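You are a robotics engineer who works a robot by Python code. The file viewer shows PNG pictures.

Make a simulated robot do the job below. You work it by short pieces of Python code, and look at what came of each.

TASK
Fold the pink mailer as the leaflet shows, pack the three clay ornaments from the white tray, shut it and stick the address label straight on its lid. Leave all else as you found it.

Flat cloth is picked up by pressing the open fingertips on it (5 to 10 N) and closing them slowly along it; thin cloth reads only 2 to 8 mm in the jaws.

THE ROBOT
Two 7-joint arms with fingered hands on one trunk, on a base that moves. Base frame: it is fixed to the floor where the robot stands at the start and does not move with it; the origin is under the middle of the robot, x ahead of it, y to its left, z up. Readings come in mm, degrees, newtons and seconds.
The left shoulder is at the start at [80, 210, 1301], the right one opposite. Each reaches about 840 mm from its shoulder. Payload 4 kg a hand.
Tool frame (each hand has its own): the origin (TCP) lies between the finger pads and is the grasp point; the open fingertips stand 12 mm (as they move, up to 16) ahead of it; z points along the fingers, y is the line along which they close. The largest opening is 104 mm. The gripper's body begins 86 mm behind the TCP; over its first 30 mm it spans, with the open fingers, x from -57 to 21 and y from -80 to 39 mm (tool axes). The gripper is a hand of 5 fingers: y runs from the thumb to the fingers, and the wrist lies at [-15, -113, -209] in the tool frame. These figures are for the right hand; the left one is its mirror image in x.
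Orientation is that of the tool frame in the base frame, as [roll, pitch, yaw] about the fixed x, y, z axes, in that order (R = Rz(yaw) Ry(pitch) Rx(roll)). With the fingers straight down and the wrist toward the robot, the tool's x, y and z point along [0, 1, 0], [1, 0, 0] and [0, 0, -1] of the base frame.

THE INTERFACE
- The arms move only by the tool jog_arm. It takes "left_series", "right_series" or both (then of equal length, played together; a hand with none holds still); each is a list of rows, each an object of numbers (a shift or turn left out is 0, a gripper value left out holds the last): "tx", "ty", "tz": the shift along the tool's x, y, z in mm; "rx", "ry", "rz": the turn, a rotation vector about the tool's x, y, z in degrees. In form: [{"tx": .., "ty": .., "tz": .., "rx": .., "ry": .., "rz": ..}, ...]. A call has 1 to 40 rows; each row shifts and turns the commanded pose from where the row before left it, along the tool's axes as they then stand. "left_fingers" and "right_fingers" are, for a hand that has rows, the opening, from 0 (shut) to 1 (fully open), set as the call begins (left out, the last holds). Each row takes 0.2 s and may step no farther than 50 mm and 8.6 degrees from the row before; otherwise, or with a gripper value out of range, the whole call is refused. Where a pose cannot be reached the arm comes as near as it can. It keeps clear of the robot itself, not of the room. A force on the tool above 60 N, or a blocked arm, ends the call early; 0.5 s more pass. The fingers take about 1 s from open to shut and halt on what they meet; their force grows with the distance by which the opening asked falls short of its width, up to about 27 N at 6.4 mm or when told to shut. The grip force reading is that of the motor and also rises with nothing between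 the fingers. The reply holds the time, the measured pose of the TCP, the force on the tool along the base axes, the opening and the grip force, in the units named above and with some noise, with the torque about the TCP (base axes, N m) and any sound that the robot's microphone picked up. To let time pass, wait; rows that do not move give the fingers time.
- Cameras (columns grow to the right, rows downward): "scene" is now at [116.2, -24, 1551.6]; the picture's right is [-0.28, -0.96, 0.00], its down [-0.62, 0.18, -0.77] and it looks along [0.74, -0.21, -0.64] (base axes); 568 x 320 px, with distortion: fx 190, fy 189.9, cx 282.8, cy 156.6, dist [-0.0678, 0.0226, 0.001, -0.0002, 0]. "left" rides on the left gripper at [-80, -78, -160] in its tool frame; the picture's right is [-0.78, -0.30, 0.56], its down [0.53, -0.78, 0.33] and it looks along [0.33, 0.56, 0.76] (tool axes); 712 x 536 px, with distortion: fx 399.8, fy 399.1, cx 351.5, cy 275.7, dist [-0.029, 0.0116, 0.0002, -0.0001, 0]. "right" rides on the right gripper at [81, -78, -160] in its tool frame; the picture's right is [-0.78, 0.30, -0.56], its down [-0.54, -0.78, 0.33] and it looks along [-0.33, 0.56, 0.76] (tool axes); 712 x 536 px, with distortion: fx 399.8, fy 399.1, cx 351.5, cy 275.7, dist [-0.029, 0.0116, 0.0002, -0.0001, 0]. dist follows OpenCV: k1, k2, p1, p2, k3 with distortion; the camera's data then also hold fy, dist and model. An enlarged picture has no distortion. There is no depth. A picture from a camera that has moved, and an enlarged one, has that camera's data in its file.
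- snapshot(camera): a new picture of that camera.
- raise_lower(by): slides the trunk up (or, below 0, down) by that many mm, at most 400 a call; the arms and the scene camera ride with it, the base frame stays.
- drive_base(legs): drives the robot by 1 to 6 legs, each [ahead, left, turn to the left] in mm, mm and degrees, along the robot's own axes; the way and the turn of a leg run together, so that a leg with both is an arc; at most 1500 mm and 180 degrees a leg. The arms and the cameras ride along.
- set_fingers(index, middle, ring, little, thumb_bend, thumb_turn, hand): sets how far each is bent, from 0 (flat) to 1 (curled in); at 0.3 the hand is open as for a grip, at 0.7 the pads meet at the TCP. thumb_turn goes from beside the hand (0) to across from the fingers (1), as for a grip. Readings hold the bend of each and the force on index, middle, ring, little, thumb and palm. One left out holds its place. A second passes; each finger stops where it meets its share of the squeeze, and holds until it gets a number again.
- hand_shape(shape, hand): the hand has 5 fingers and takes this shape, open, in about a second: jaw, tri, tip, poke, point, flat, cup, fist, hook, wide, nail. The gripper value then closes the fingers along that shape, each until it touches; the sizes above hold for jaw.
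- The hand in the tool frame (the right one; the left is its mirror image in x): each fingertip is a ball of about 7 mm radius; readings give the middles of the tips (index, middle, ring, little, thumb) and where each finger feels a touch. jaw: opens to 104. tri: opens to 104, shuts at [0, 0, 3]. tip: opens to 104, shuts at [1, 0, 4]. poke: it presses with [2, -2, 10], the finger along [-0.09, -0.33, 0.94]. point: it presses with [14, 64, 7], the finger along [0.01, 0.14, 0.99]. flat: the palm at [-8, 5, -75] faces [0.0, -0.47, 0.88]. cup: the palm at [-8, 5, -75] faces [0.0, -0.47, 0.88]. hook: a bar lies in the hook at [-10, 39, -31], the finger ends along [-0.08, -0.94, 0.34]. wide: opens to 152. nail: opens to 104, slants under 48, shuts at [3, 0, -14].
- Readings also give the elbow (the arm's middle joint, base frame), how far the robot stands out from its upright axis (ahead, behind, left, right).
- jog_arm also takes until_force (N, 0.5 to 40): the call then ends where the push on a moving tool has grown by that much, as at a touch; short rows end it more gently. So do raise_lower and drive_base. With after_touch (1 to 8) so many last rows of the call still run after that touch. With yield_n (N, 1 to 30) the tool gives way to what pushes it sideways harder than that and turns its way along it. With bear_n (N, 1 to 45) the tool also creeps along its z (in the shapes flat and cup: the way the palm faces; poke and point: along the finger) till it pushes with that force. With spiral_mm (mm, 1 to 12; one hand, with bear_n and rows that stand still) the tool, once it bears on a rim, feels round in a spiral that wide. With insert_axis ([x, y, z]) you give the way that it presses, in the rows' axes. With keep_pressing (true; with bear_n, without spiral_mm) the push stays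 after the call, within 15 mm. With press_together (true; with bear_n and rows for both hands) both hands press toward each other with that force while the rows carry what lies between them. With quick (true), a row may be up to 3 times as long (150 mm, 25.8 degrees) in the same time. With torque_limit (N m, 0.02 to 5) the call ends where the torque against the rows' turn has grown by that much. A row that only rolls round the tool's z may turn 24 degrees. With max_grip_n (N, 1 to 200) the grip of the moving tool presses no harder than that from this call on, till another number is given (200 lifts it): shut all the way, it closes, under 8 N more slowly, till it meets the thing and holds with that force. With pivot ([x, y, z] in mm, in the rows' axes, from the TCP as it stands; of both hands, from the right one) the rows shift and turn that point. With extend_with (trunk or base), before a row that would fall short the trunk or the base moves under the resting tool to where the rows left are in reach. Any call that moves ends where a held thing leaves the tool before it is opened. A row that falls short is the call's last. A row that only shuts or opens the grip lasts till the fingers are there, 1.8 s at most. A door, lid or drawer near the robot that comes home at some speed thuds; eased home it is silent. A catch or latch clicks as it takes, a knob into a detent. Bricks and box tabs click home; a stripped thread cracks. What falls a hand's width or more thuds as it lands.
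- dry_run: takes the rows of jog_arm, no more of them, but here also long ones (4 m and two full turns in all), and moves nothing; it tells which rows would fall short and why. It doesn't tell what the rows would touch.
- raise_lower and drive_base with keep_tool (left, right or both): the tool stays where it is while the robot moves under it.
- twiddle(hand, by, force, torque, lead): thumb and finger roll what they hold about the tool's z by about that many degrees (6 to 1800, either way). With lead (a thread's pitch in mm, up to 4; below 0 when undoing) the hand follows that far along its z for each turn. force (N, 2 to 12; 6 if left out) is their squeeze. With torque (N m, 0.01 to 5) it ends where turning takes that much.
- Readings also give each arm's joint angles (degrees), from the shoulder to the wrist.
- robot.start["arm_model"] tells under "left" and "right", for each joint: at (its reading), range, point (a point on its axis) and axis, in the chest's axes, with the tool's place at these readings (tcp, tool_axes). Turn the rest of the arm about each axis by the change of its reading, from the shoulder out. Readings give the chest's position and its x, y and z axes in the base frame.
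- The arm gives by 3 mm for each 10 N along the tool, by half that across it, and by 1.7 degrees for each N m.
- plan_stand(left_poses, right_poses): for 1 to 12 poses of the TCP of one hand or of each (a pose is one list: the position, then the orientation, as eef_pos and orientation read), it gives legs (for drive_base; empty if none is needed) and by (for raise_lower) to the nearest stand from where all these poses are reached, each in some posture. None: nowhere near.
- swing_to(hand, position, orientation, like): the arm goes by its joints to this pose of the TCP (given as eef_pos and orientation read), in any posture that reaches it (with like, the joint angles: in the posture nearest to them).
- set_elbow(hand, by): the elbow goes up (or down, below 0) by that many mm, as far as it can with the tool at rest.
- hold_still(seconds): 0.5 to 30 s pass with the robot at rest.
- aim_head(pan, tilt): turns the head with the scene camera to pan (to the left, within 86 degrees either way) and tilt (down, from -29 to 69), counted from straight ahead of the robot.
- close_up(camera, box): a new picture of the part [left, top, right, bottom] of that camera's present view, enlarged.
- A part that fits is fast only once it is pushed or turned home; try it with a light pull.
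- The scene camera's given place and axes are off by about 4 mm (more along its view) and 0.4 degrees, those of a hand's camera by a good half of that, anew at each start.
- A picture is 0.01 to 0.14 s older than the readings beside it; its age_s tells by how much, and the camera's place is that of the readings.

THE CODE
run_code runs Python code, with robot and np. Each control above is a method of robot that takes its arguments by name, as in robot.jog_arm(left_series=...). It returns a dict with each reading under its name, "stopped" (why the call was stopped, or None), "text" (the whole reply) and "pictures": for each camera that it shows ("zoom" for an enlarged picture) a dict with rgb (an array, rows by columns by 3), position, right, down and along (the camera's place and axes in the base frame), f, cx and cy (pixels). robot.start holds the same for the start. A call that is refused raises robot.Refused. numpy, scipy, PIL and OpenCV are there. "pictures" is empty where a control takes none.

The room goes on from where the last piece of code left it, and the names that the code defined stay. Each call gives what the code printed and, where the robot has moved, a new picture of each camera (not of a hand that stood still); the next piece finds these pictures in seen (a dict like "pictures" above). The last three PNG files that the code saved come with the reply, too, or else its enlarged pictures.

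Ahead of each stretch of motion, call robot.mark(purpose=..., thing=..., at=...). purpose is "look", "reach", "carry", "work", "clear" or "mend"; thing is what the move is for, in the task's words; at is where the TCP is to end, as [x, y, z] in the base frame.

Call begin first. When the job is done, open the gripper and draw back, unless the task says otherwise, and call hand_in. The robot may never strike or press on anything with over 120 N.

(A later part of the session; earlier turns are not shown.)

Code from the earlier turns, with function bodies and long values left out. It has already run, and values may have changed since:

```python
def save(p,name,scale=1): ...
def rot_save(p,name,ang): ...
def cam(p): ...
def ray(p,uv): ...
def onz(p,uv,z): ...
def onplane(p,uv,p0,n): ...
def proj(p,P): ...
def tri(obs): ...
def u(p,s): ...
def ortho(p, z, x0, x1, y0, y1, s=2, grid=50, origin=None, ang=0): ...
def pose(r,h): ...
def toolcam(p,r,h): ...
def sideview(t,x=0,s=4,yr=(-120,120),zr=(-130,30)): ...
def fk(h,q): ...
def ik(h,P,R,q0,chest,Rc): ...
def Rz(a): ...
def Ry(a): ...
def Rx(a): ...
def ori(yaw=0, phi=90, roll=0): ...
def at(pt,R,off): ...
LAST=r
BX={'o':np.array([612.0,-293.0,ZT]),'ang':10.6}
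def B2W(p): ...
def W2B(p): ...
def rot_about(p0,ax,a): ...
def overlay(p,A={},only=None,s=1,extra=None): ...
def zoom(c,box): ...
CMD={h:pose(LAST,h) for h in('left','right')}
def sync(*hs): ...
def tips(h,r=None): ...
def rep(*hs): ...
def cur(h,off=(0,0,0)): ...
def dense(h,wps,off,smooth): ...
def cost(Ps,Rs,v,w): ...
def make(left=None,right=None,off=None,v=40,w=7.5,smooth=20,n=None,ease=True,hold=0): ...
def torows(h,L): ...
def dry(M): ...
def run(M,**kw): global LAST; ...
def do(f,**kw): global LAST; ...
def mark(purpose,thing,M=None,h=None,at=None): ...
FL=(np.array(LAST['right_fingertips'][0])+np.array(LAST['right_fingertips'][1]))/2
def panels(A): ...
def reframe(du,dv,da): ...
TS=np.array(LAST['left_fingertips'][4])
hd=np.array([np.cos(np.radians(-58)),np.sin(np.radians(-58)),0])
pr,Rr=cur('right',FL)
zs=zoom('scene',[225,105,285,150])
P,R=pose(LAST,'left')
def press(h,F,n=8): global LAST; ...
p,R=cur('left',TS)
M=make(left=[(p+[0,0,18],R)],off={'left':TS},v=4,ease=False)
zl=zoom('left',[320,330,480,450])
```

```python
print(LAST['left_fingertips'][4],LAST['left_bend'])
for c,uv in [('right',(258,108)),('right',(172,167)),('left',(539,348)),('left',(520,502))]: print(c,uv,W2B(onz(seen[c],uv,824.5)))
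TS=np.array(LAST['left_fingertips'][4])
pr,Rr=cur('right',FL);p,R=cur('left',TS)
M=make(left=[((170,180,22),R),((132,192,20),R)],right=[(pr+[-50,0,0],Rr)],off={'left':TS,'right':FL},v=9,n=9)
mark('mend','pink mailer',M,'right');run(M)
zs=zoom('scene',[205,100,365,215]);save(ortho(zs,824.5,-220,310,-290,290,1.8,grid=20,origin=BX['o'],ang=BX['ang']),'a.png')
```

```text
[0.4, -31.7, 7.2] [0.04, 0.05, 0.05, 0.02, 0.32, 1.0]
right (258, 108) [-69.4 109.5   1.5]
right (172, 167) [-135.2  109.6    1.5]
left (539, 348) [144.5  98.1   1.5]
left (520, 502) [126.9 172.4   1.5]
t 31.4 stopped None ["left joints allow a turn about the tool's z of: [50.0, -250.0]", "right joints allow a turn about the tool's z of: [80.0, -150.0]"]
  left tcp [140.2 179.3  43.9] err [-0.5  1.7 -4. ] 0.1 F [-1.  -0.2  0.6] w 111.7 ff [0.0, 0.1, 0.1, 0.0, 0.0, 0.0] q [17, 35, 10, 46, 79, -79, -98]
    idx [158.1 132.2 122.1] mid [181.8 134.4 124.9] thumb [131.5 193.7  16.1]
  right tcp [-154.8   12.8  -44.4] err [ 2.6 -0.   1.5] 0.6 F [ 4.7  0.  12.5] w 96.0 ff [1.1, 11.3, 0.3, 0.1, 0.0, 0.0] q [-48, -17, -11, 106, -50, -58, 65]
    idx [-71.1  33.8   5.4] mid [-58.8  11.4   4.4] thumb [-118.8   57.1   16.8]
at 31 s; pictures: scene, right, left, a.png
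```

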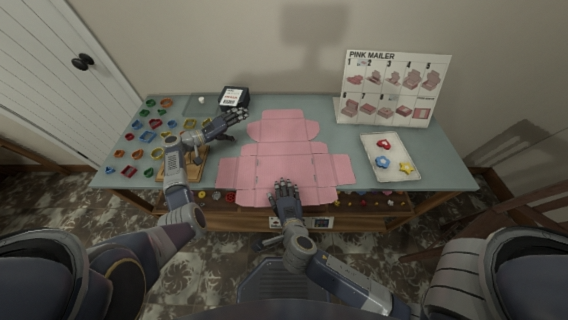

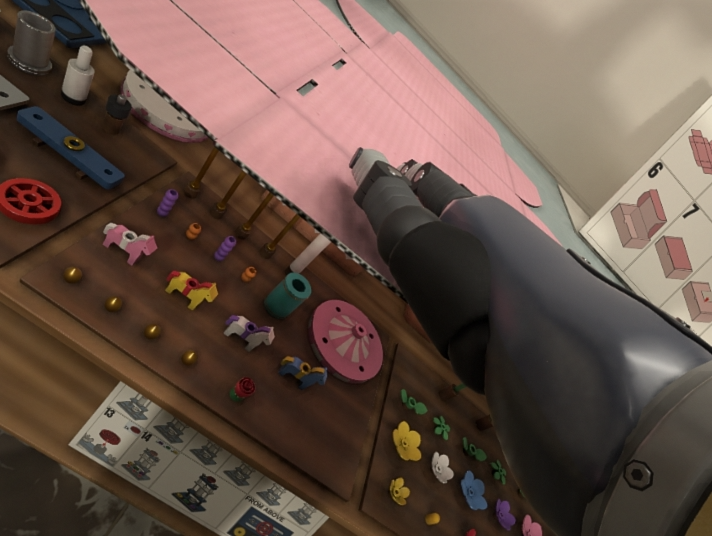

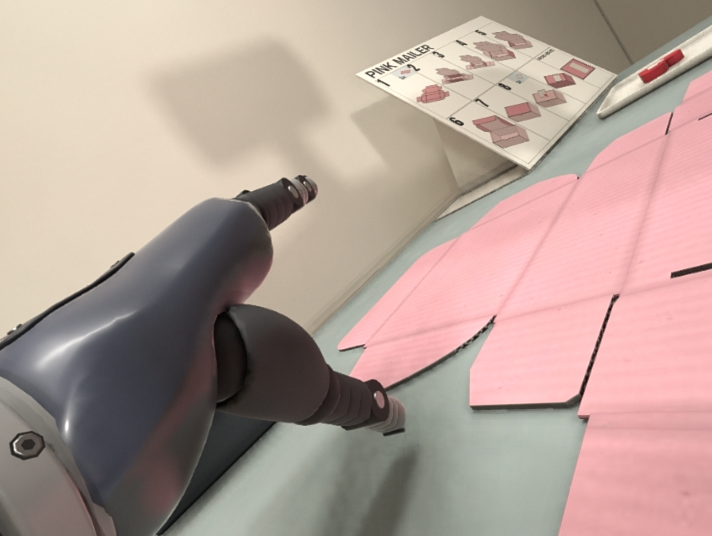

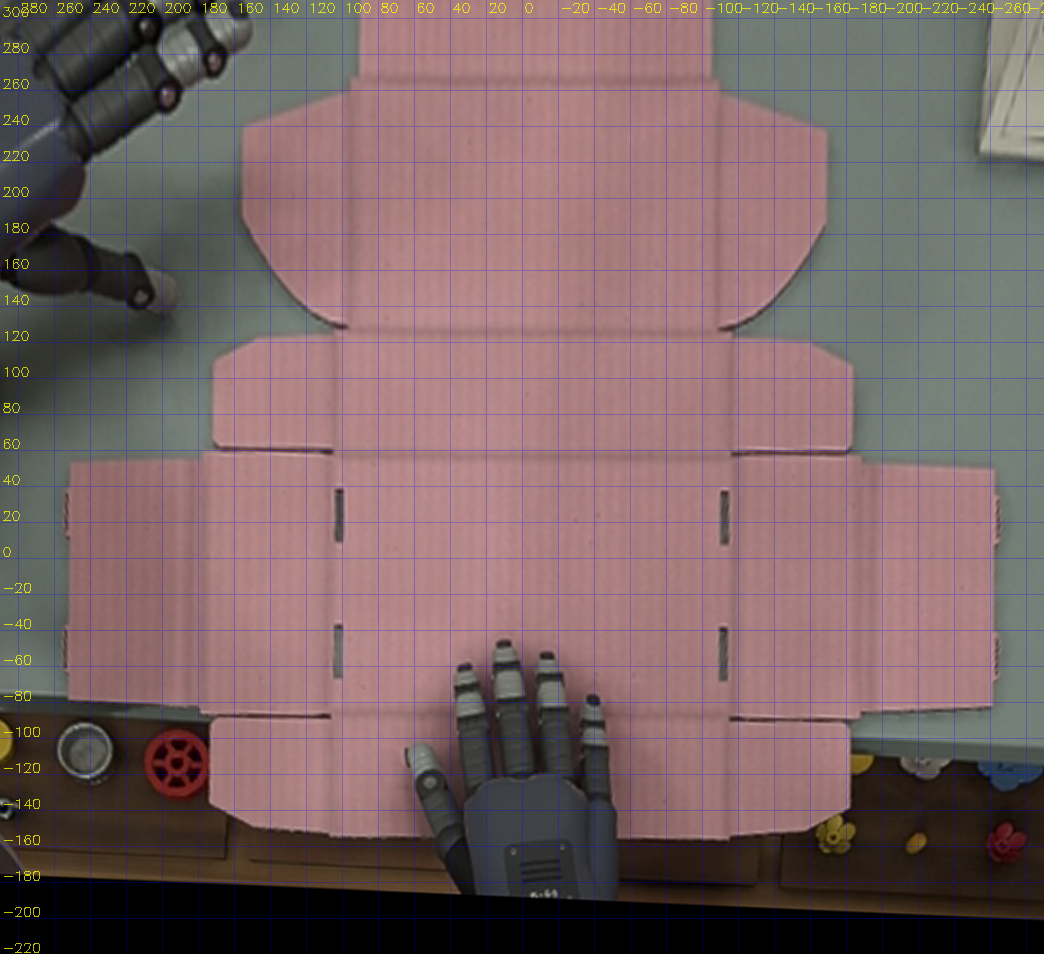

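```python
for c,uv in [('right',(277,96)),('right',(215,139)),('left',(495,315)),('left',(471,404))]: print(c,uv,W2B(onz(seen[c],uv,824.5)))
reframe(-17,-1.5,-0.4)
def oriF(beta,yaw): return Ry(beta)@Rz(yaw)@ori(0,0)
p,R=cur('right');print(p)
RP=oriF(32,45)
M=make(right=[(p+[0,0,45],R),((-132,-15,45),oriF(60,30)),((-138,-25,35),RP),((-138,-25,5),RP),((-118,-25,4),RP)],smooth=14,v=30,w=8);dry(M)
ch=np.array(LAST['chest position']);Rc=np.array(LAST['chest axes']).T
for P,R in M['right'][-1:]: print(ik('right',P,R,np.array(LAST['right_joint angles']),ch,Rc))
save(np.hstack([overlay(seen['left']),overlay(seen['right'])]),'b.png')
```

```text
right (277, 96) [-88.8 110.5   1.5]
right (215, 139) [-152.4  110.6    1.5]
left (495, 315) [125.7  99.7   1.5]
left (471, 404) [107.1 172.5   1.5]
[-140.5   13.3  -45.9]
DRY {'right': 12} every row is in reach
right fingertips at the last pose, as now bent (base frame): [[475.0, -361.0, 912.0], [499.0, -369.0, 910.0], [509.0, -386.0, 896.0], [507.0, -409.0, 870.0], [423.0, -369.0, 900.0]]
(array([-105. ,  -42. ,   20.4,   85. , -116.7,  -65.9,  170. ]), np.float64(10.393537440833157), array([ 285.8, -776.4, 1005.1]))
at 31 s; pictures: scene, b.png
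```

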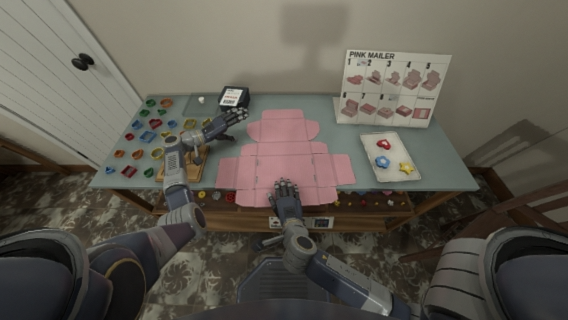

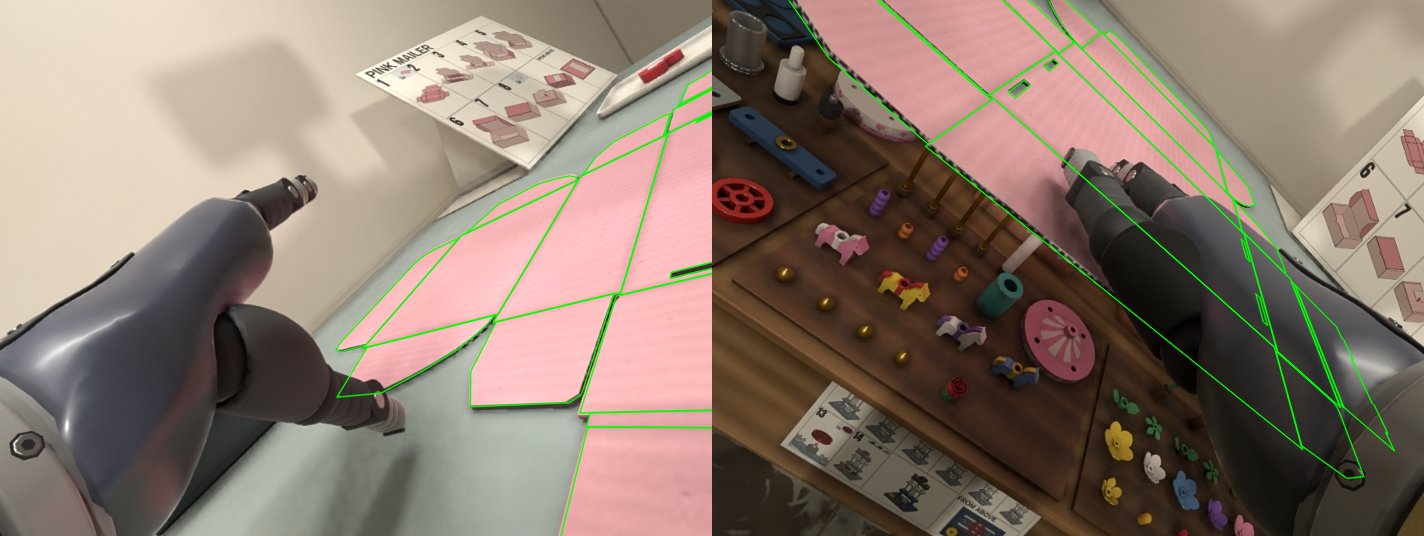

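```python
p,R=cur('right')
robot.mark(purpose='reach',thing='pink mailer front wall',at=B2W([-118,-25,4]).round().tolist())
M=make(right=[((-138,5,15),R)],v=30,ease=False);run(M)
M=make(right=[((-136,-12,36),oriF(58,28)),((-138,-25,28),RP),((-138,-25,6),RP),((-119,-25,4),RP)],smooth=12,v=25,w=7);dry(M)
run(M,right_fingers=0.62)
```

```text
t 32.5 stopped None ["right joints allow a turn about the tool's z of: [60.0, -130.0]"]
  right tcp [-136.9    4.6    8.8] err [ 1.1 -0.4 -6.2] 3.0 F [-0.1  0.6 -0.1] w 96.0 ff [0.1, 0.0, 0.1, 0.1, 0.1, 0.1] q [-47, -16, -10, 116, -42, -66, 53]
    idx [-51.3  26.6  55. ] mid [-42.2   3.5  45.3] thumb [-98.8  49.6  68.2]
DRY {'right': 12} every row is in reach
right fingertips at the last pose, as now bent (base frame): [[474.0, -361.0, 912.0], [498.0, -364.0, 902.0], [507.0, -386.0, 895.0], [505.0, -408.0, 871.0], [422.0, -369.0, 900.0]]
t 35.5 stopped None ["right joints allow a turn about the tool's z of: [220.0, -200.0]"]
  right tcp [-119.   -25.8   -3.1] err [-0.  -0.8 -7.1] 3.0 F [-0.2 -0.2 -0.3] w 96.0 ff [0.0, 0.1, 0.1, 0.0, 0.0, 0.1] q [6, -28, -4, 83, -49, 57, 61]
    idx [-85.  -33.3  90.3] mid [-64.  -47.6  87.5] thumb [-136.5  -30.7   79.4]
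at 35 s; pictures: scene, right
```

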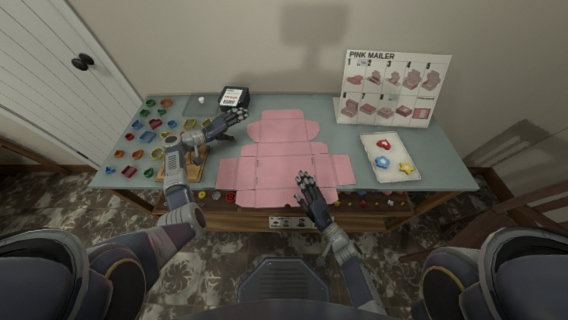

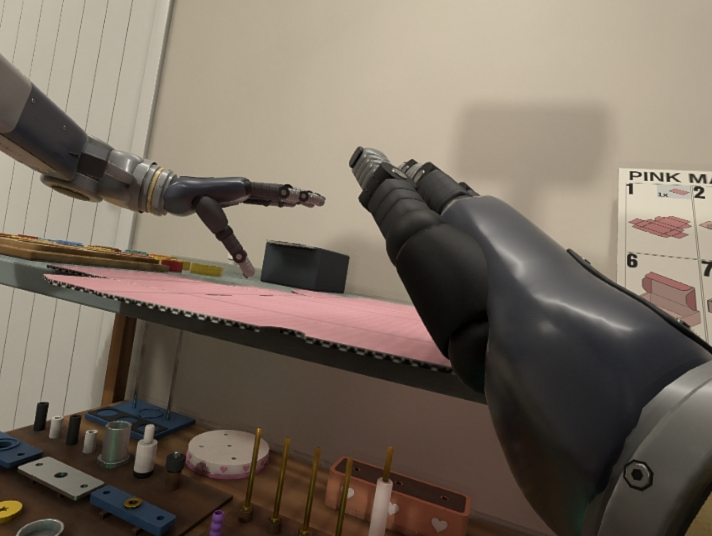

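```python
sync()
M=make(right=[((-166,-32,6),RP)],v=25);dry(M);mark('mend','pink mailer front wall',M);run(M)
do('hand_shape',shape='jaw',hand='right');print(LAST['right_fingertips'])
M=make(right=[((-119,-25,4),RP)],v=12);mark('reach','pink mailer front wall',M);run(M,right_fingers=0.45)
print(LAST['right_fingertips'])
```

```text
DRY {'right': 4} every row is in reach
right fingertips at the last pose, as now bent (base frame): [[425.0, -378.0, 923.0], [449.0, -387.0, 922.0], [459.0, -403.0, 907.0], [458.0, -425.0, 882.0], [374.0, -386.0, 909.0]]
t 37.1 stopped None ["right joints allow a turn about the tool's z of: [240.0, -200.0]"]
  right tcp [-167.6  -32.     4.9] err [-1.6 -0.  -1.1] 0.2 F [-0.2 -0.3  0.4] w 96.0 ff [0.0, 0.1, 0.0, 0.1, 0.0, 0.1] q [7, -35, -1, 85, -48, 65, 58]
    idx [-138.5  -39.6   99.9] mid [-117.3  -53.7   98.2] thumb [-189.4  -37.3   86.4]
[[6.2, 58.9, 3.7], [-10.2, 61.2, 4.5], [-28.6, 68.1, -2.0], [-44.7, 61.4, -23.0], [8.9, -52.4, 4.1]]
t 39.8 stopped None ["right joints allow a turn about the tool's z of: [240.0, -200.0]"]
  right tcp [-118.6  -25.4    2.3] err [ 0.4 -0.4 -1.7] 0.3 F [ 0.9 -0.1  0. ] w 46.5 ff [0.0, 0.0, 0.0, 0.0, 0.0, 0.1] q [6, -27, -4, 82, -48, 60, 59]
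    idx [-104.2  -18.3   28.5] mid [-94.1 -30.4  22.6] thumb [-133.3  -23.   -25.5]
[[6.1, 29.9, 3.7], [-10.7, 30.2, 3.4], [-27.5, 31.2, -0.1], [-42.6, 33.0, -11.6], [0.0, -31.3, 3.4]]
at 40 s; pictures: scene, right
```

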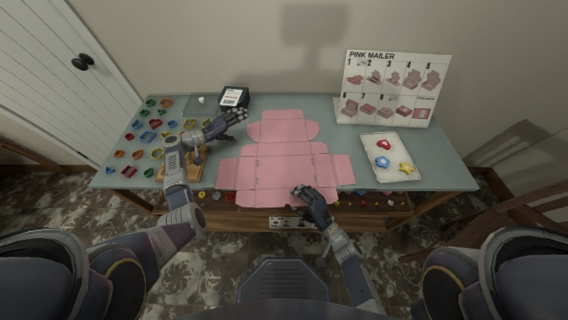

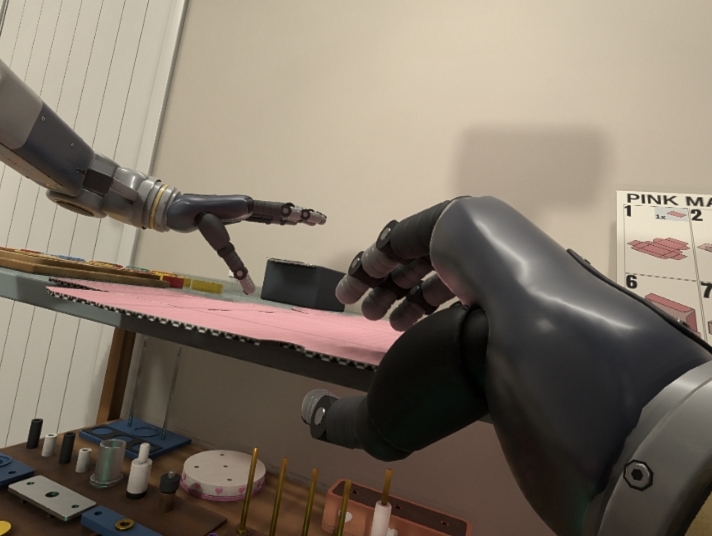

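```python
M=make(right=[((-113,-25,29),RP)],v=7,n=5,hold=2);mark('work','pink mailer front wall',M);run(M,right_fingers=0.0,max_grip_n=14)
print(LAST['right_fingertips'],LAST['right_touch'])
M=make(right=[((-135,-25,115),Rz(-2)@oriF(28,45))],v=14);mark('work','pink mailer',M);run(M)
```

```text
t 41.7 stopped None ["right joints allow a turn about the tool's z of: [230.0, -200.0]"]
  right tcp [-113.1  -25.    27.8] err [-0.1 -0.  -1.2] 0.2 F [-1.   0.2  0. ] w 11.7 ff [0.0, 0.0, 0.5, 0.1, 0.9, 0.1] q [7, -28, -4, 88, -50, 57, 63]
    idx [-112.2  -17.2   32.4] mid [-101.5  -30.8   27.2] thumb [-124.8  -23.2    4.9]
[[6.7, 4.4, 4.4], [-11.3, 5.7, 3.1], [-28.8, 3.9, 1.4], [-44.0, 5.6, -12.2], [-0.3, -25.6, 2.9]] [None, None, [-30.2, -0.9, 2.2], None, [0.8, -23.8, -18.1]]
t 44.0 stopped None ["right joints allow a turn about the tool's z of: [90.0, -190.0]"]
  right tcp [-136.   -24.1  114.3] err [-1.   0.9 -0.7] 0.5 F [ 0.3  0.4 -0.8] w 2.3 ff [8.8, 1.7, 0.4, 0.5, 11.6, 0.0] q [6, -39, -5, 107, -51, 52, 65]
    idx [-141.3  -16.4  113. ] mid [-128.3  -29.8  111. ] thumb [-142.9  -20.5  101.8]
at 44 s; pictures: scene, right
```

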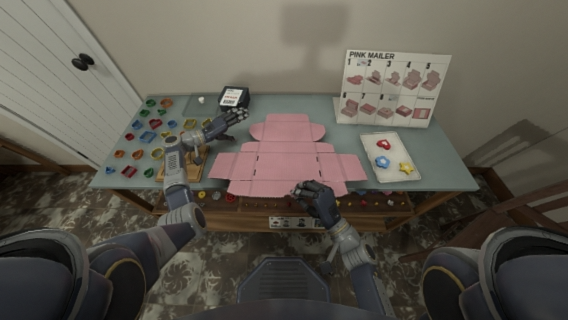

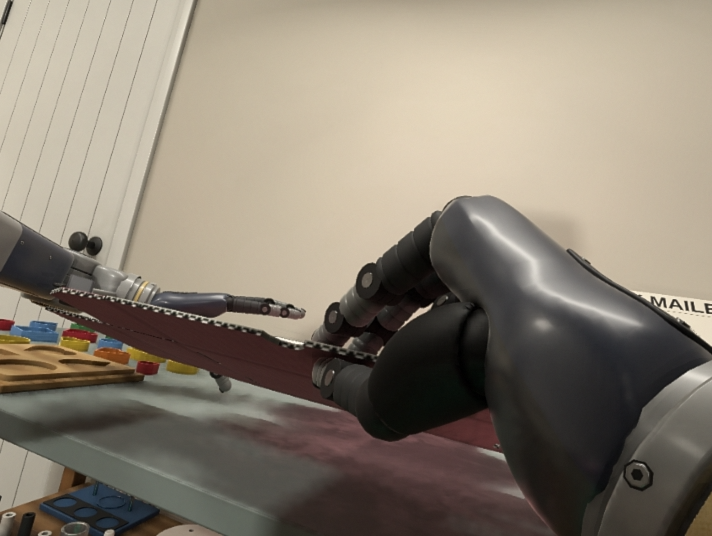

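```python
pl=robot.snapshot(camera='left')['pictures']['left'];zs=zoom('scene',[200,95,380,215])
save(pl,'a.png',1.5);save(zs,'b.png',2)
zr=zoom('right',[0,220,360,480]);save(zr,'c.png',1.3)
```

```text
at 44 s; pictures: a.png, b.png, c.png
```

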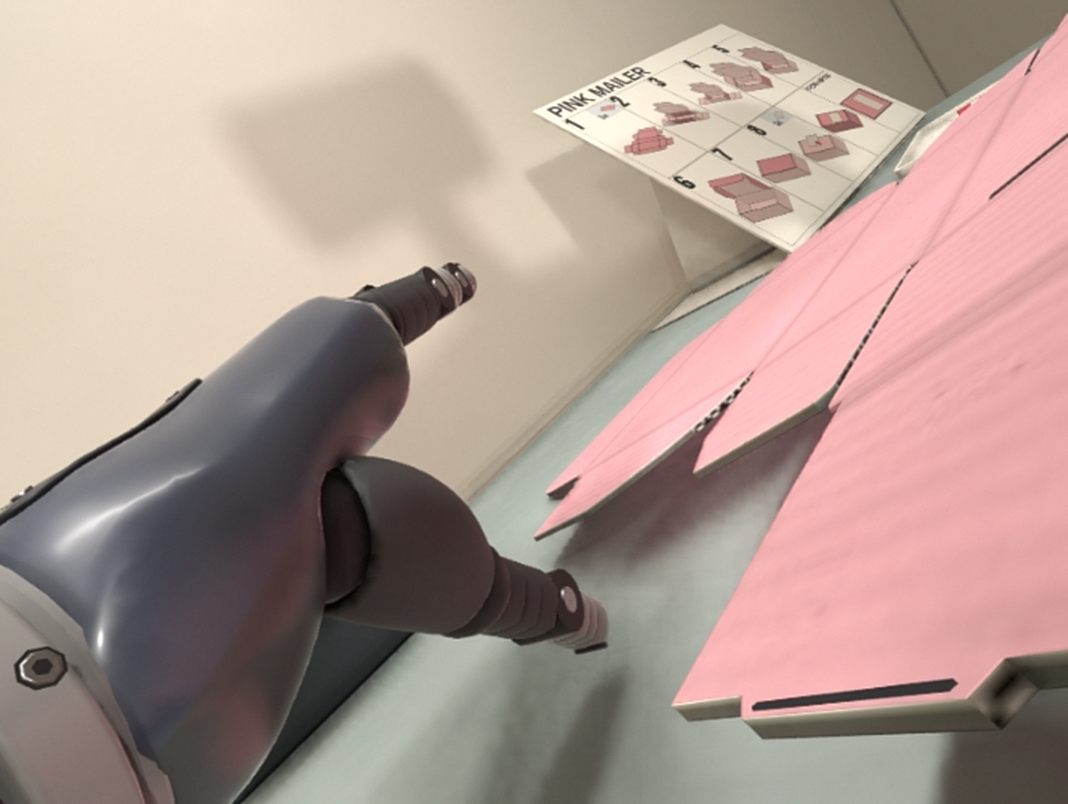

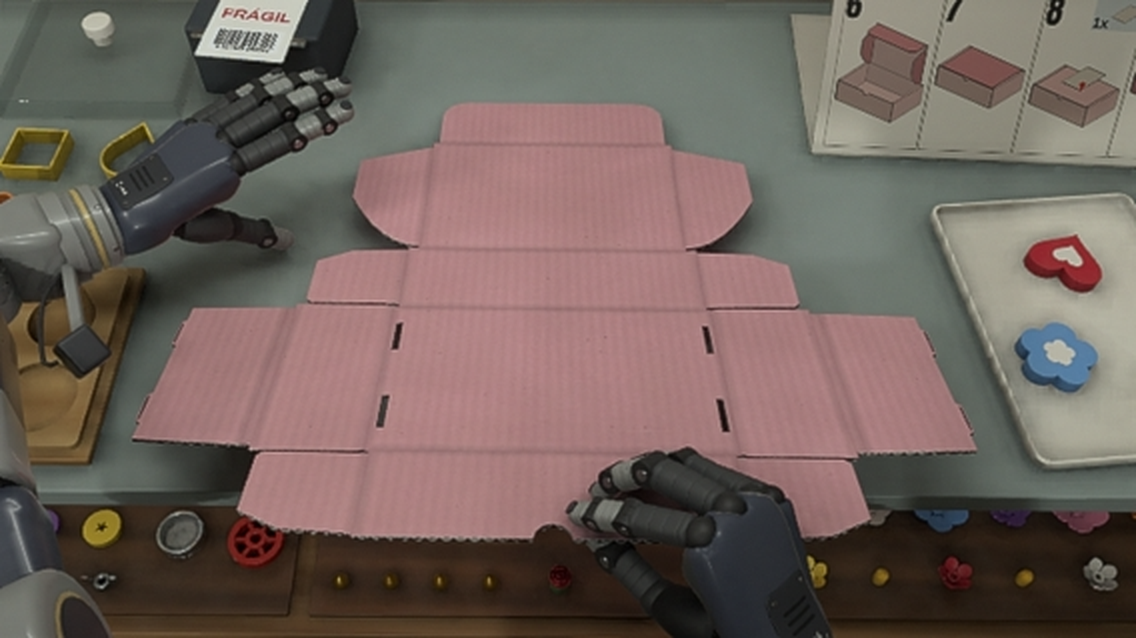

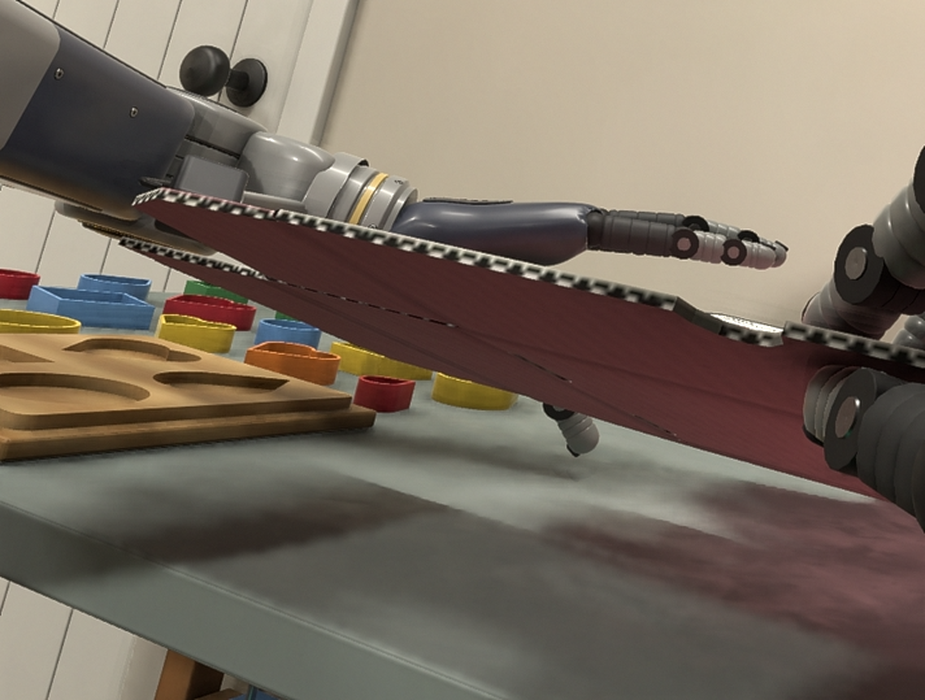

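```python
def T2(p1,a,s1,p2,b,s2):
    X,e=tri([(p1,u(a,s1)),(p2,u(b,s2))]);return W2B(X),e
for n,a,b in [('wing far',(535,538),(360,161)),('lid corner',(546,491),(433,144)),('notch',(752,373),(418,246)),('ear far',(694,470),(316,259)),('ear near',(829,394),(307,299)),('side far corner',(673,704),(192,308)),('back crease',(915,262),(399,305))]:
    print(n,T2(pl,a,1.5,zs,b,2))
print('Lcam',W2B(pl['position']),'thumb',tips('left')[4],LAST['left_fingertips'][4])
```

```text
wing far (array([233.6, 140.4,  16.5]), [0.6, 0.6])
lid corner (array([270.3,  85.2,   9.1]), [8.7, 8.7])
notch (array([123.6,  86.9,  33.8]), [0.6, 0.6])
ear far (array([107.5, 162.5,  40.4]), [1.2, 1.2])
ear near (array([ 62.2, 163.6,  50. ]), [1.5, 1.5])
side far corner (array([ 57.4, 244.9,  51.5]), [0.5, 0.5])
back crease (array([55.4, 97.3, 49.8]), [0.8, 0.8])
Lcam [ -2.7 281.4 101.3] thumb [147.6 195.3  16.8] [0.4, -31.7, 7.2]
at 44 s; pictures: none, as the robot has not moved
```

```python
robot.mark(purpose='reach',thing='pink mailer lid',at=B2W([205,100,30]).round().tolist())
do('set_fingers',hand='left',thumb_bend=0.7);print(LAST['left_fingertips'][4],LAST['left_bend'])
do('hold_still',seconds=0.5);print(LAST['left_fingertips'][4],LAST['left_bend'],tips('left')[4])
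```

```text
[-4.9, -19.0, 5.8] [0.04, 0.05, 0.05, 0.02, 0.32, 1.0]
[-4.9, -19.0, 5.8] [0.04, 0.05, 0.05, 0.02, 0.32, 1.0] [147.4 185.9  26.9]
at 46 s; pictures: scene, left
```

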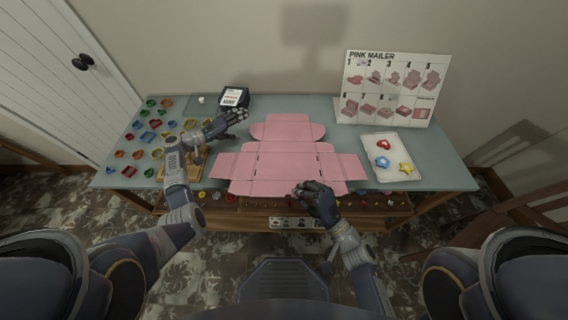

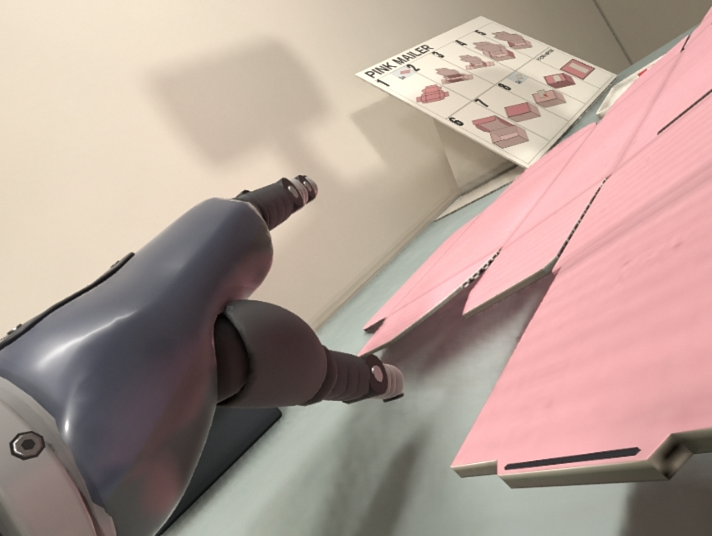

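```python
sync('left');TS=np.array(LAST['left_fingertips'][4])
RW2=ori(-58,45,-12)
M=make(left=[((166,158,13),RW2),((187,124,14),RW2)],off={'left':TS},v=12,smooth=8);dry(M);run(M)
zl=zoom('left',[280,280,540,470]);save(zl,'b.png',1.2)
```

```text
DRY {'left': 8} every row is in reach
left fingertips at the last pose, as now bent (base frame): [[758.0, -181.0, 932.0], [780.0, -174.0, 930.0], [789.0, -153.0, 925.0], [786.0, -123.0, 919.0], [706.0, -148.0, 838.0]]
t 47.9 stopped None ["left joints allow a turn about the tool's z of: [10.0, -180.0]"]
  left tcp [199.6 120.8  30.3] err [0.4 0.3 0.2] 0.2 F [ 0.3  0.1 -0.5] w 99.6 ff [0.1, 0.0, 0.0, 0.0, 0.2, 0.1] q [11, 47, 11, 24, 80, -72, -96]
    idx [231.3  80.6 108. ] mid [255.2  82.8 106.2] thumb [187.1 125.   13.3]
at 48 s; pictures: scene, left, b.png
```

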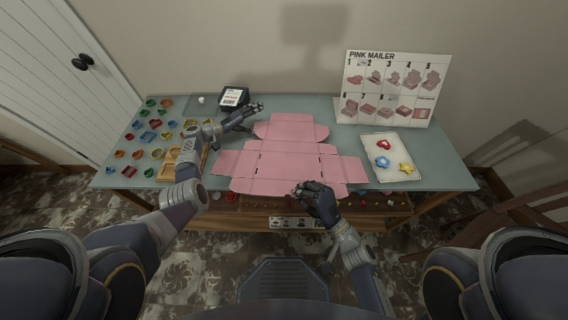

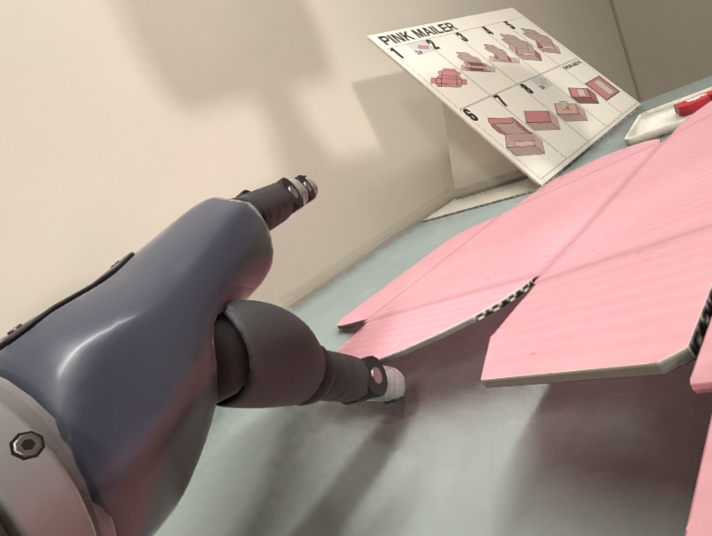

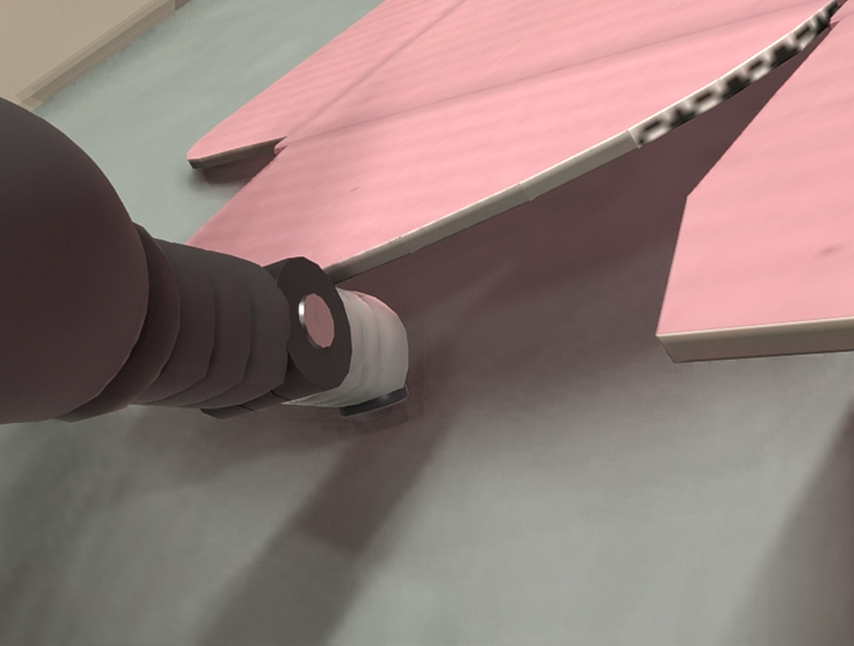

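```python
pl=seen['left'];zs=zoom('scene',[200,95,380,215]);save(zs,'b.png',2)
pr_=robot.snapshot(camera='right')['pictures']['right'];zr=zoom('right',[120,300,400,480]);save(zr,'c.png',1.3)
```

```text
at 48 s; pictures: b.png, c.png
```

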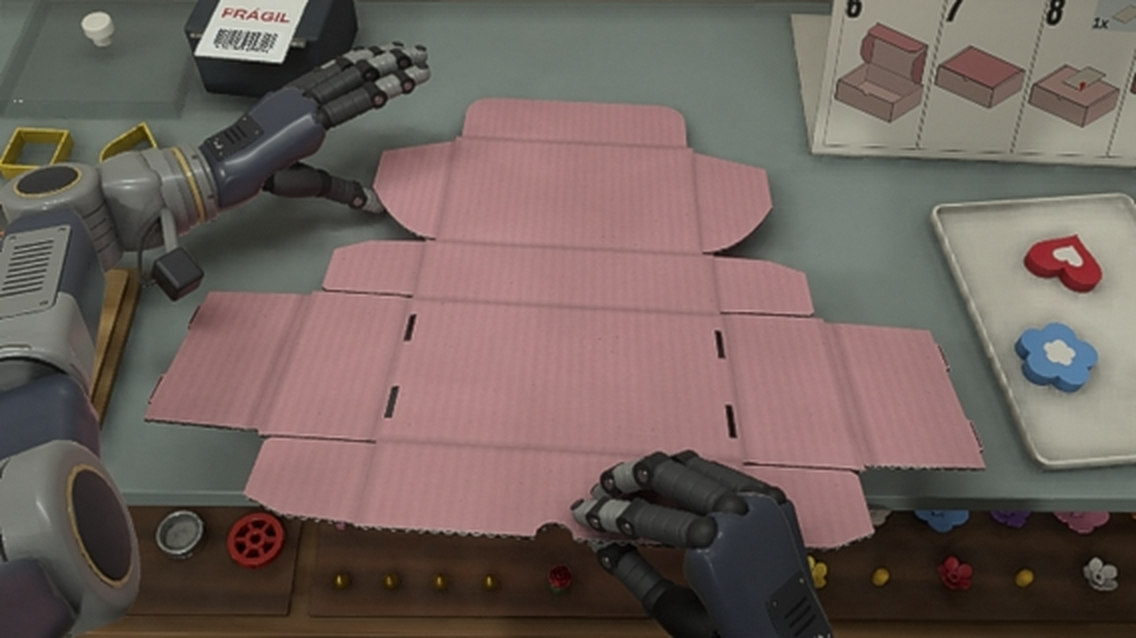

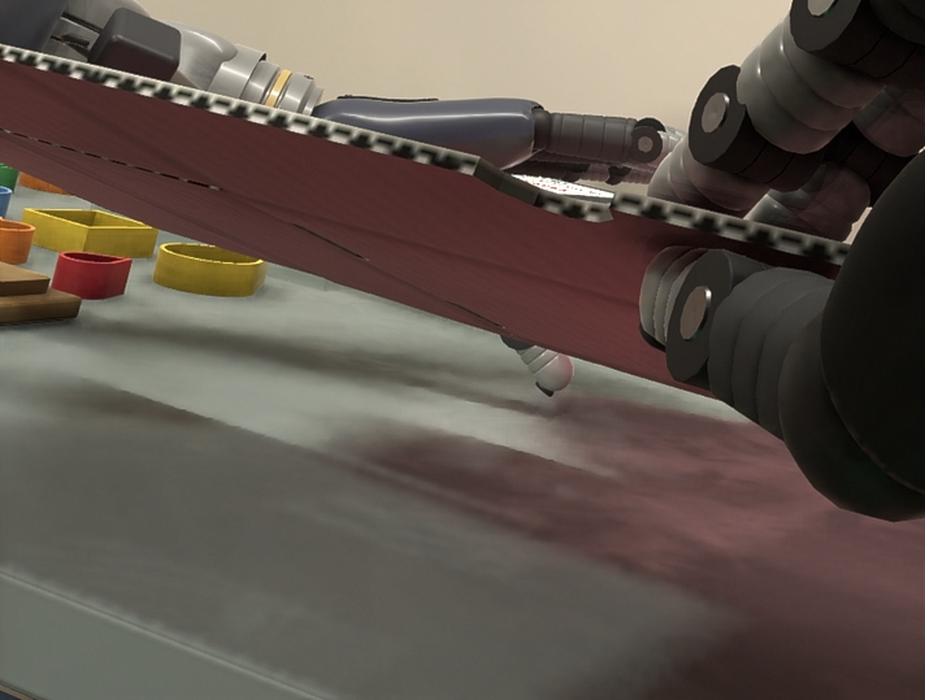

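```python
for n,a,b in [('notch',(539,277),(436,238)),('ear far',(482,380),(336,247)),('ear near',(691,358),(322,288))]:
    print(n,T2(pl,a,1,zs,b,2))
print('Lcam',W2B(pl['position']))
p,R=cur('right');pt,Rl=cur('left',TS)
RW3=ori(-62,43,-17)
M=make(right=[(p+[6,0,38],Rz(2)@R)],left=[((187,124,12.5),RW3),((190,112,12.5),RW3)],off={'left':TS},v=8,smooth=0);dry(M);run(M)
zl=zoom('left',[280,280,540,470]);save(zl,'a.png',1.2)
zs=zoom('scene',[200,95,380,215]);save(zs,'b.png',2)
```

```text
notch (array([127.6,  72.8,  36. ]), [2.0, 2.0])
ear far (array([117.5, 148.2,  40.9]), [1.8, 1.8])
ear near (array([ 68.9, 153.4,  53.1]), [2.2, 2.2])
Lcam [ 52.5 228.4 105.2]
DRY {'left': 7, 'right': 7} every row is in reach
left fingertips at the last pose, as now bent (base frame): [[766.0, -187.0, 931.0], [788.0, -182.0, 927.0], [797.0, -162.0, 920.0], [796.0, -132.0, 912.0], [710.0, -159.0, 836.0]]
right fingertips at the last pose, as now bent (base frame): [[423.0, -356.0, 974.0], [438.0, -365.0, 971.0], [451.0, -376.0, 966.0], [457.0, -395.0, 967.0], [422.0, -360.0, 961.0]]
t 49.8 stopped None ["left joints allow a turn about the tool's z of: [0.0, -170.0]", "right joints allow a turn about the tool's z of: [110.0, -200.0]"]
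  left tcp [203.  109.7  29. ] err [0.2 0.8 0.9] 0.4 F [ 0.3 -0.4 -0.4] w 98.4 ff [0.0, 0.1, 0.0, 0.0, 0.1, 0.0] q [13, 58, 12, 2, 81, -74, -103]
    idx [236.9  73.1 107.5] mid [260.7  73.7 104.3] thumb [191.2 112.2  11.8]
  right tcp [-128.7  -24.6  151.9] err [ 0.3  0.4 -1.1] 0.1 F [-0.1 -0.5 -0.8] w 1.9 ff [8.9, 0.6, 0.8, 0.1, 10.6, 0.0] q [2, -38, -3, 114, -54, 47, 73]
    idx [-133.8  -19.   150.1] mid [-119.7  -31.1  147.5] thumb [-136.   -21.   139.2]
at 50 s; pictures: scene, right, left, a.png, b.png
```

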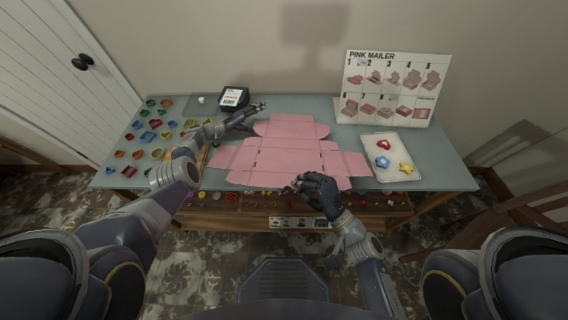

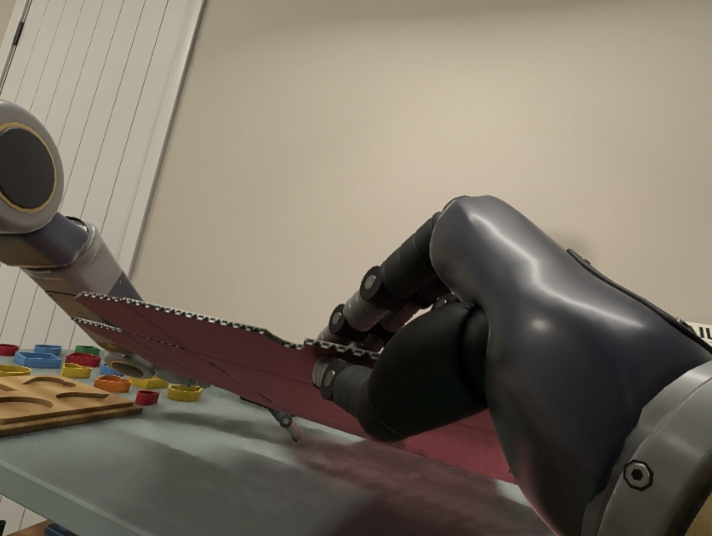

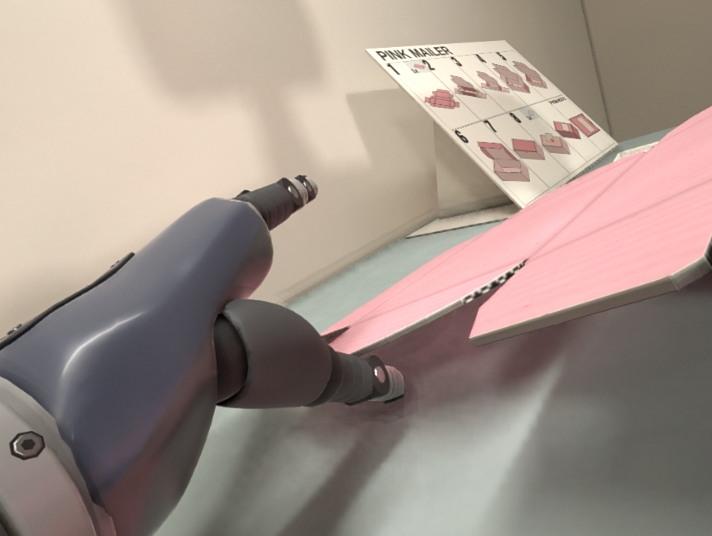

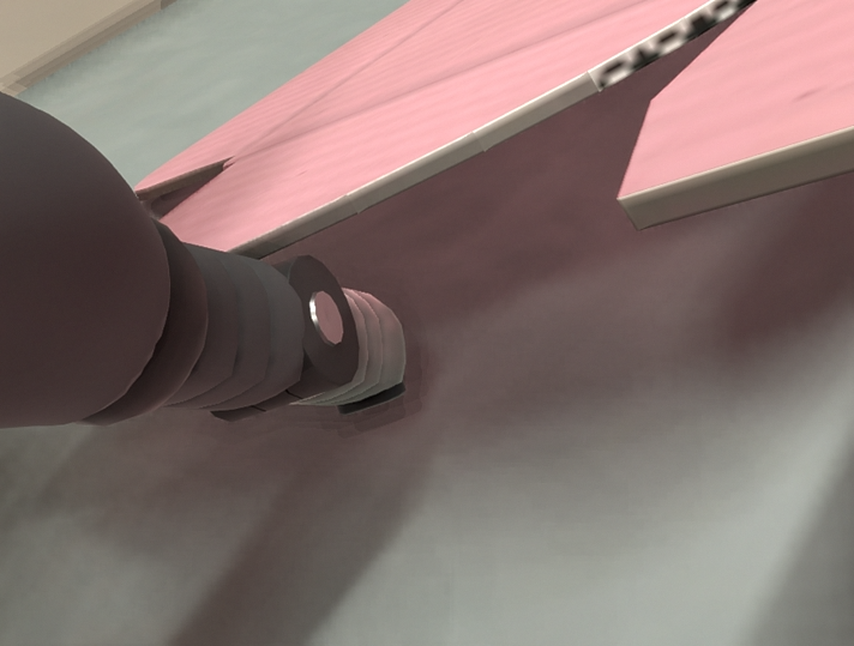

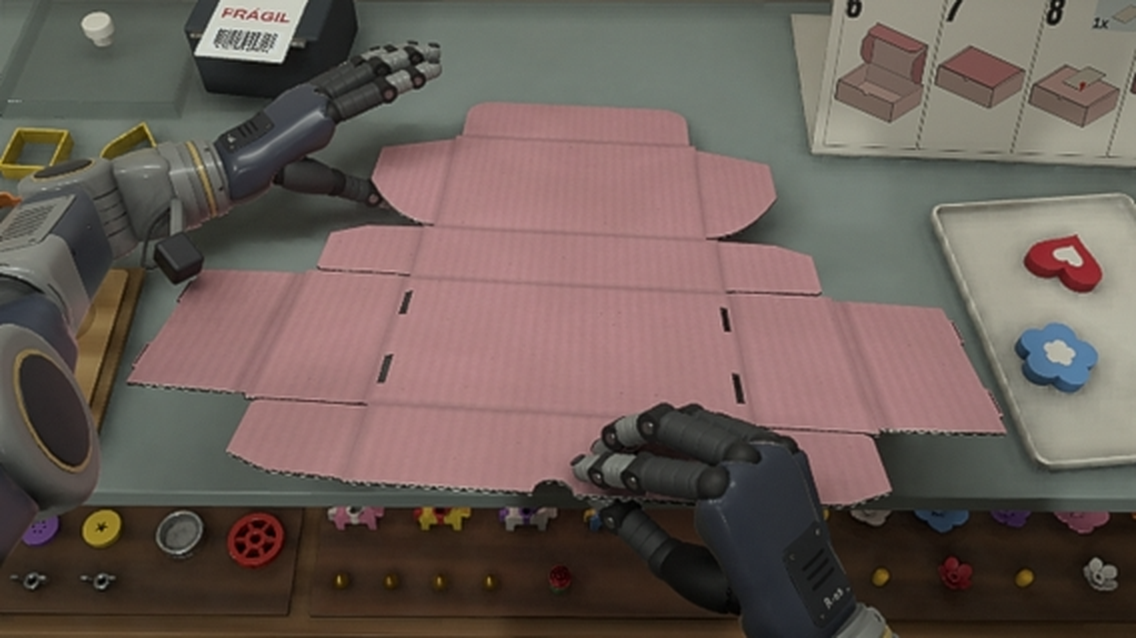

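```python
sync();p,R=cur('left')
M=make(left=[(p+[-1,0,9],R)],n=3,hold=4);mark('work','pink mailer lid',M);run(M,left_fingers=0.0,max_grip_n=6)
print(LAST['left_fingertips'],LAST['left_touch'])
zl=zoom('left',[250,180,550,440]);save(zl,'a.png',1.2)
```

```text
t 51.7 stopped None ["left joints allow a turn about the tool's z of: [0.0, -170.0]"]
  left tcp [202.6 109.1  37.7] err [ 0.6 -0.6 -0.3] 0.2 F [-0.6 -0.7 -1.3] w 26.1 ff [0.1, 0.0, 0.0, 0.0, 0.2, 0.0] q [12, 56, 12, 8, 80, -74, -99]
    idx [217.   84.9  61.9] mid [230.6  93.9  56.3] thumb [201.  109.2  31.8]
Traceback (most recent call last):
  File "code36", line 4, in <module>
    print(LAST['left_fingertips'],LAST['left_touch'])
                                  ~~~~^^^^^^^^^^^^^^
KeyError: 'left_touch'
at 52 s; pictures: scene, left
```

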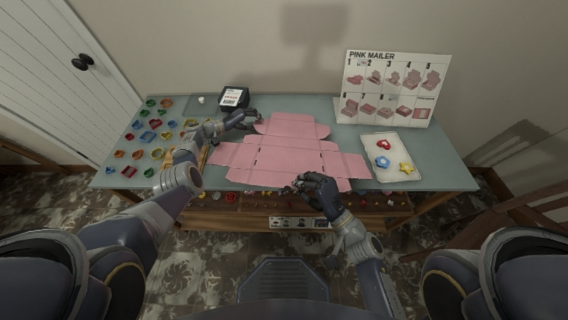

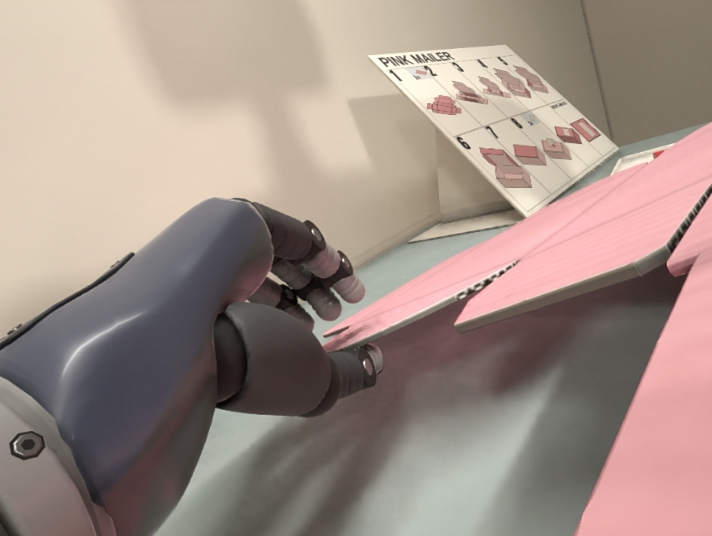

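```python
LAST=robot.jog_arm(left_series=[{}]*6,left_fingers=0.0);rep()
print(LAST['left_fingertips'],LAST.get('left_touch'))
zl=zoom('left',[250,220,530,430]);save(zl,'a.png',1.2)
```

```text
t 54.1 stopped None ["left joints allow a turn about the tool's z of: [0.0, -170.0]"]
  left tcp [202.4 108.8  38.1] err [ 0.4 -0.9  0.1] 0.4 F [ 0.5 -0.6  0.7] w 4.4 ff [2.3, 4.2, 0.7, 0.0, 6.7, 0.0] q [12, 56, 12, 8, 81, -74, -99]
    idx [203.2  98.2  44.9] mid [220.2 104.4  42.5] thumb [200.1 109.9  32. ]
  right tcp [-129.   -24.7  151.9] err [-0.3 -0.1  0. ] 0.2 F [-0.8 -0.3  0. ] w 0.3 ff [8.3, 0.5, 1.4, 0.0, 10.7, 0.0] q [2, -38, -3, 114, -54, 47, 73]
    idx [-134.2  -19.2  150.1] mid [-120.7  -30.4  146.7] thumb [-135.   -21.5  137.8]
[[-6.0, 10.5, 3.6], [11.8, 14.2, 3.5], [27.6, 14.1, 0.1], [42.8, 7.8, -11.8], [0.3, -6.0, 2.8]] [[-5.1, 6.3, 6.5], [15.0, 10.5, 10.9], [27.9, 8.9, 1.8], None, [-0.4, -6.1, -10.3]]
at 54 s; pictures: scene, left, a.png
```

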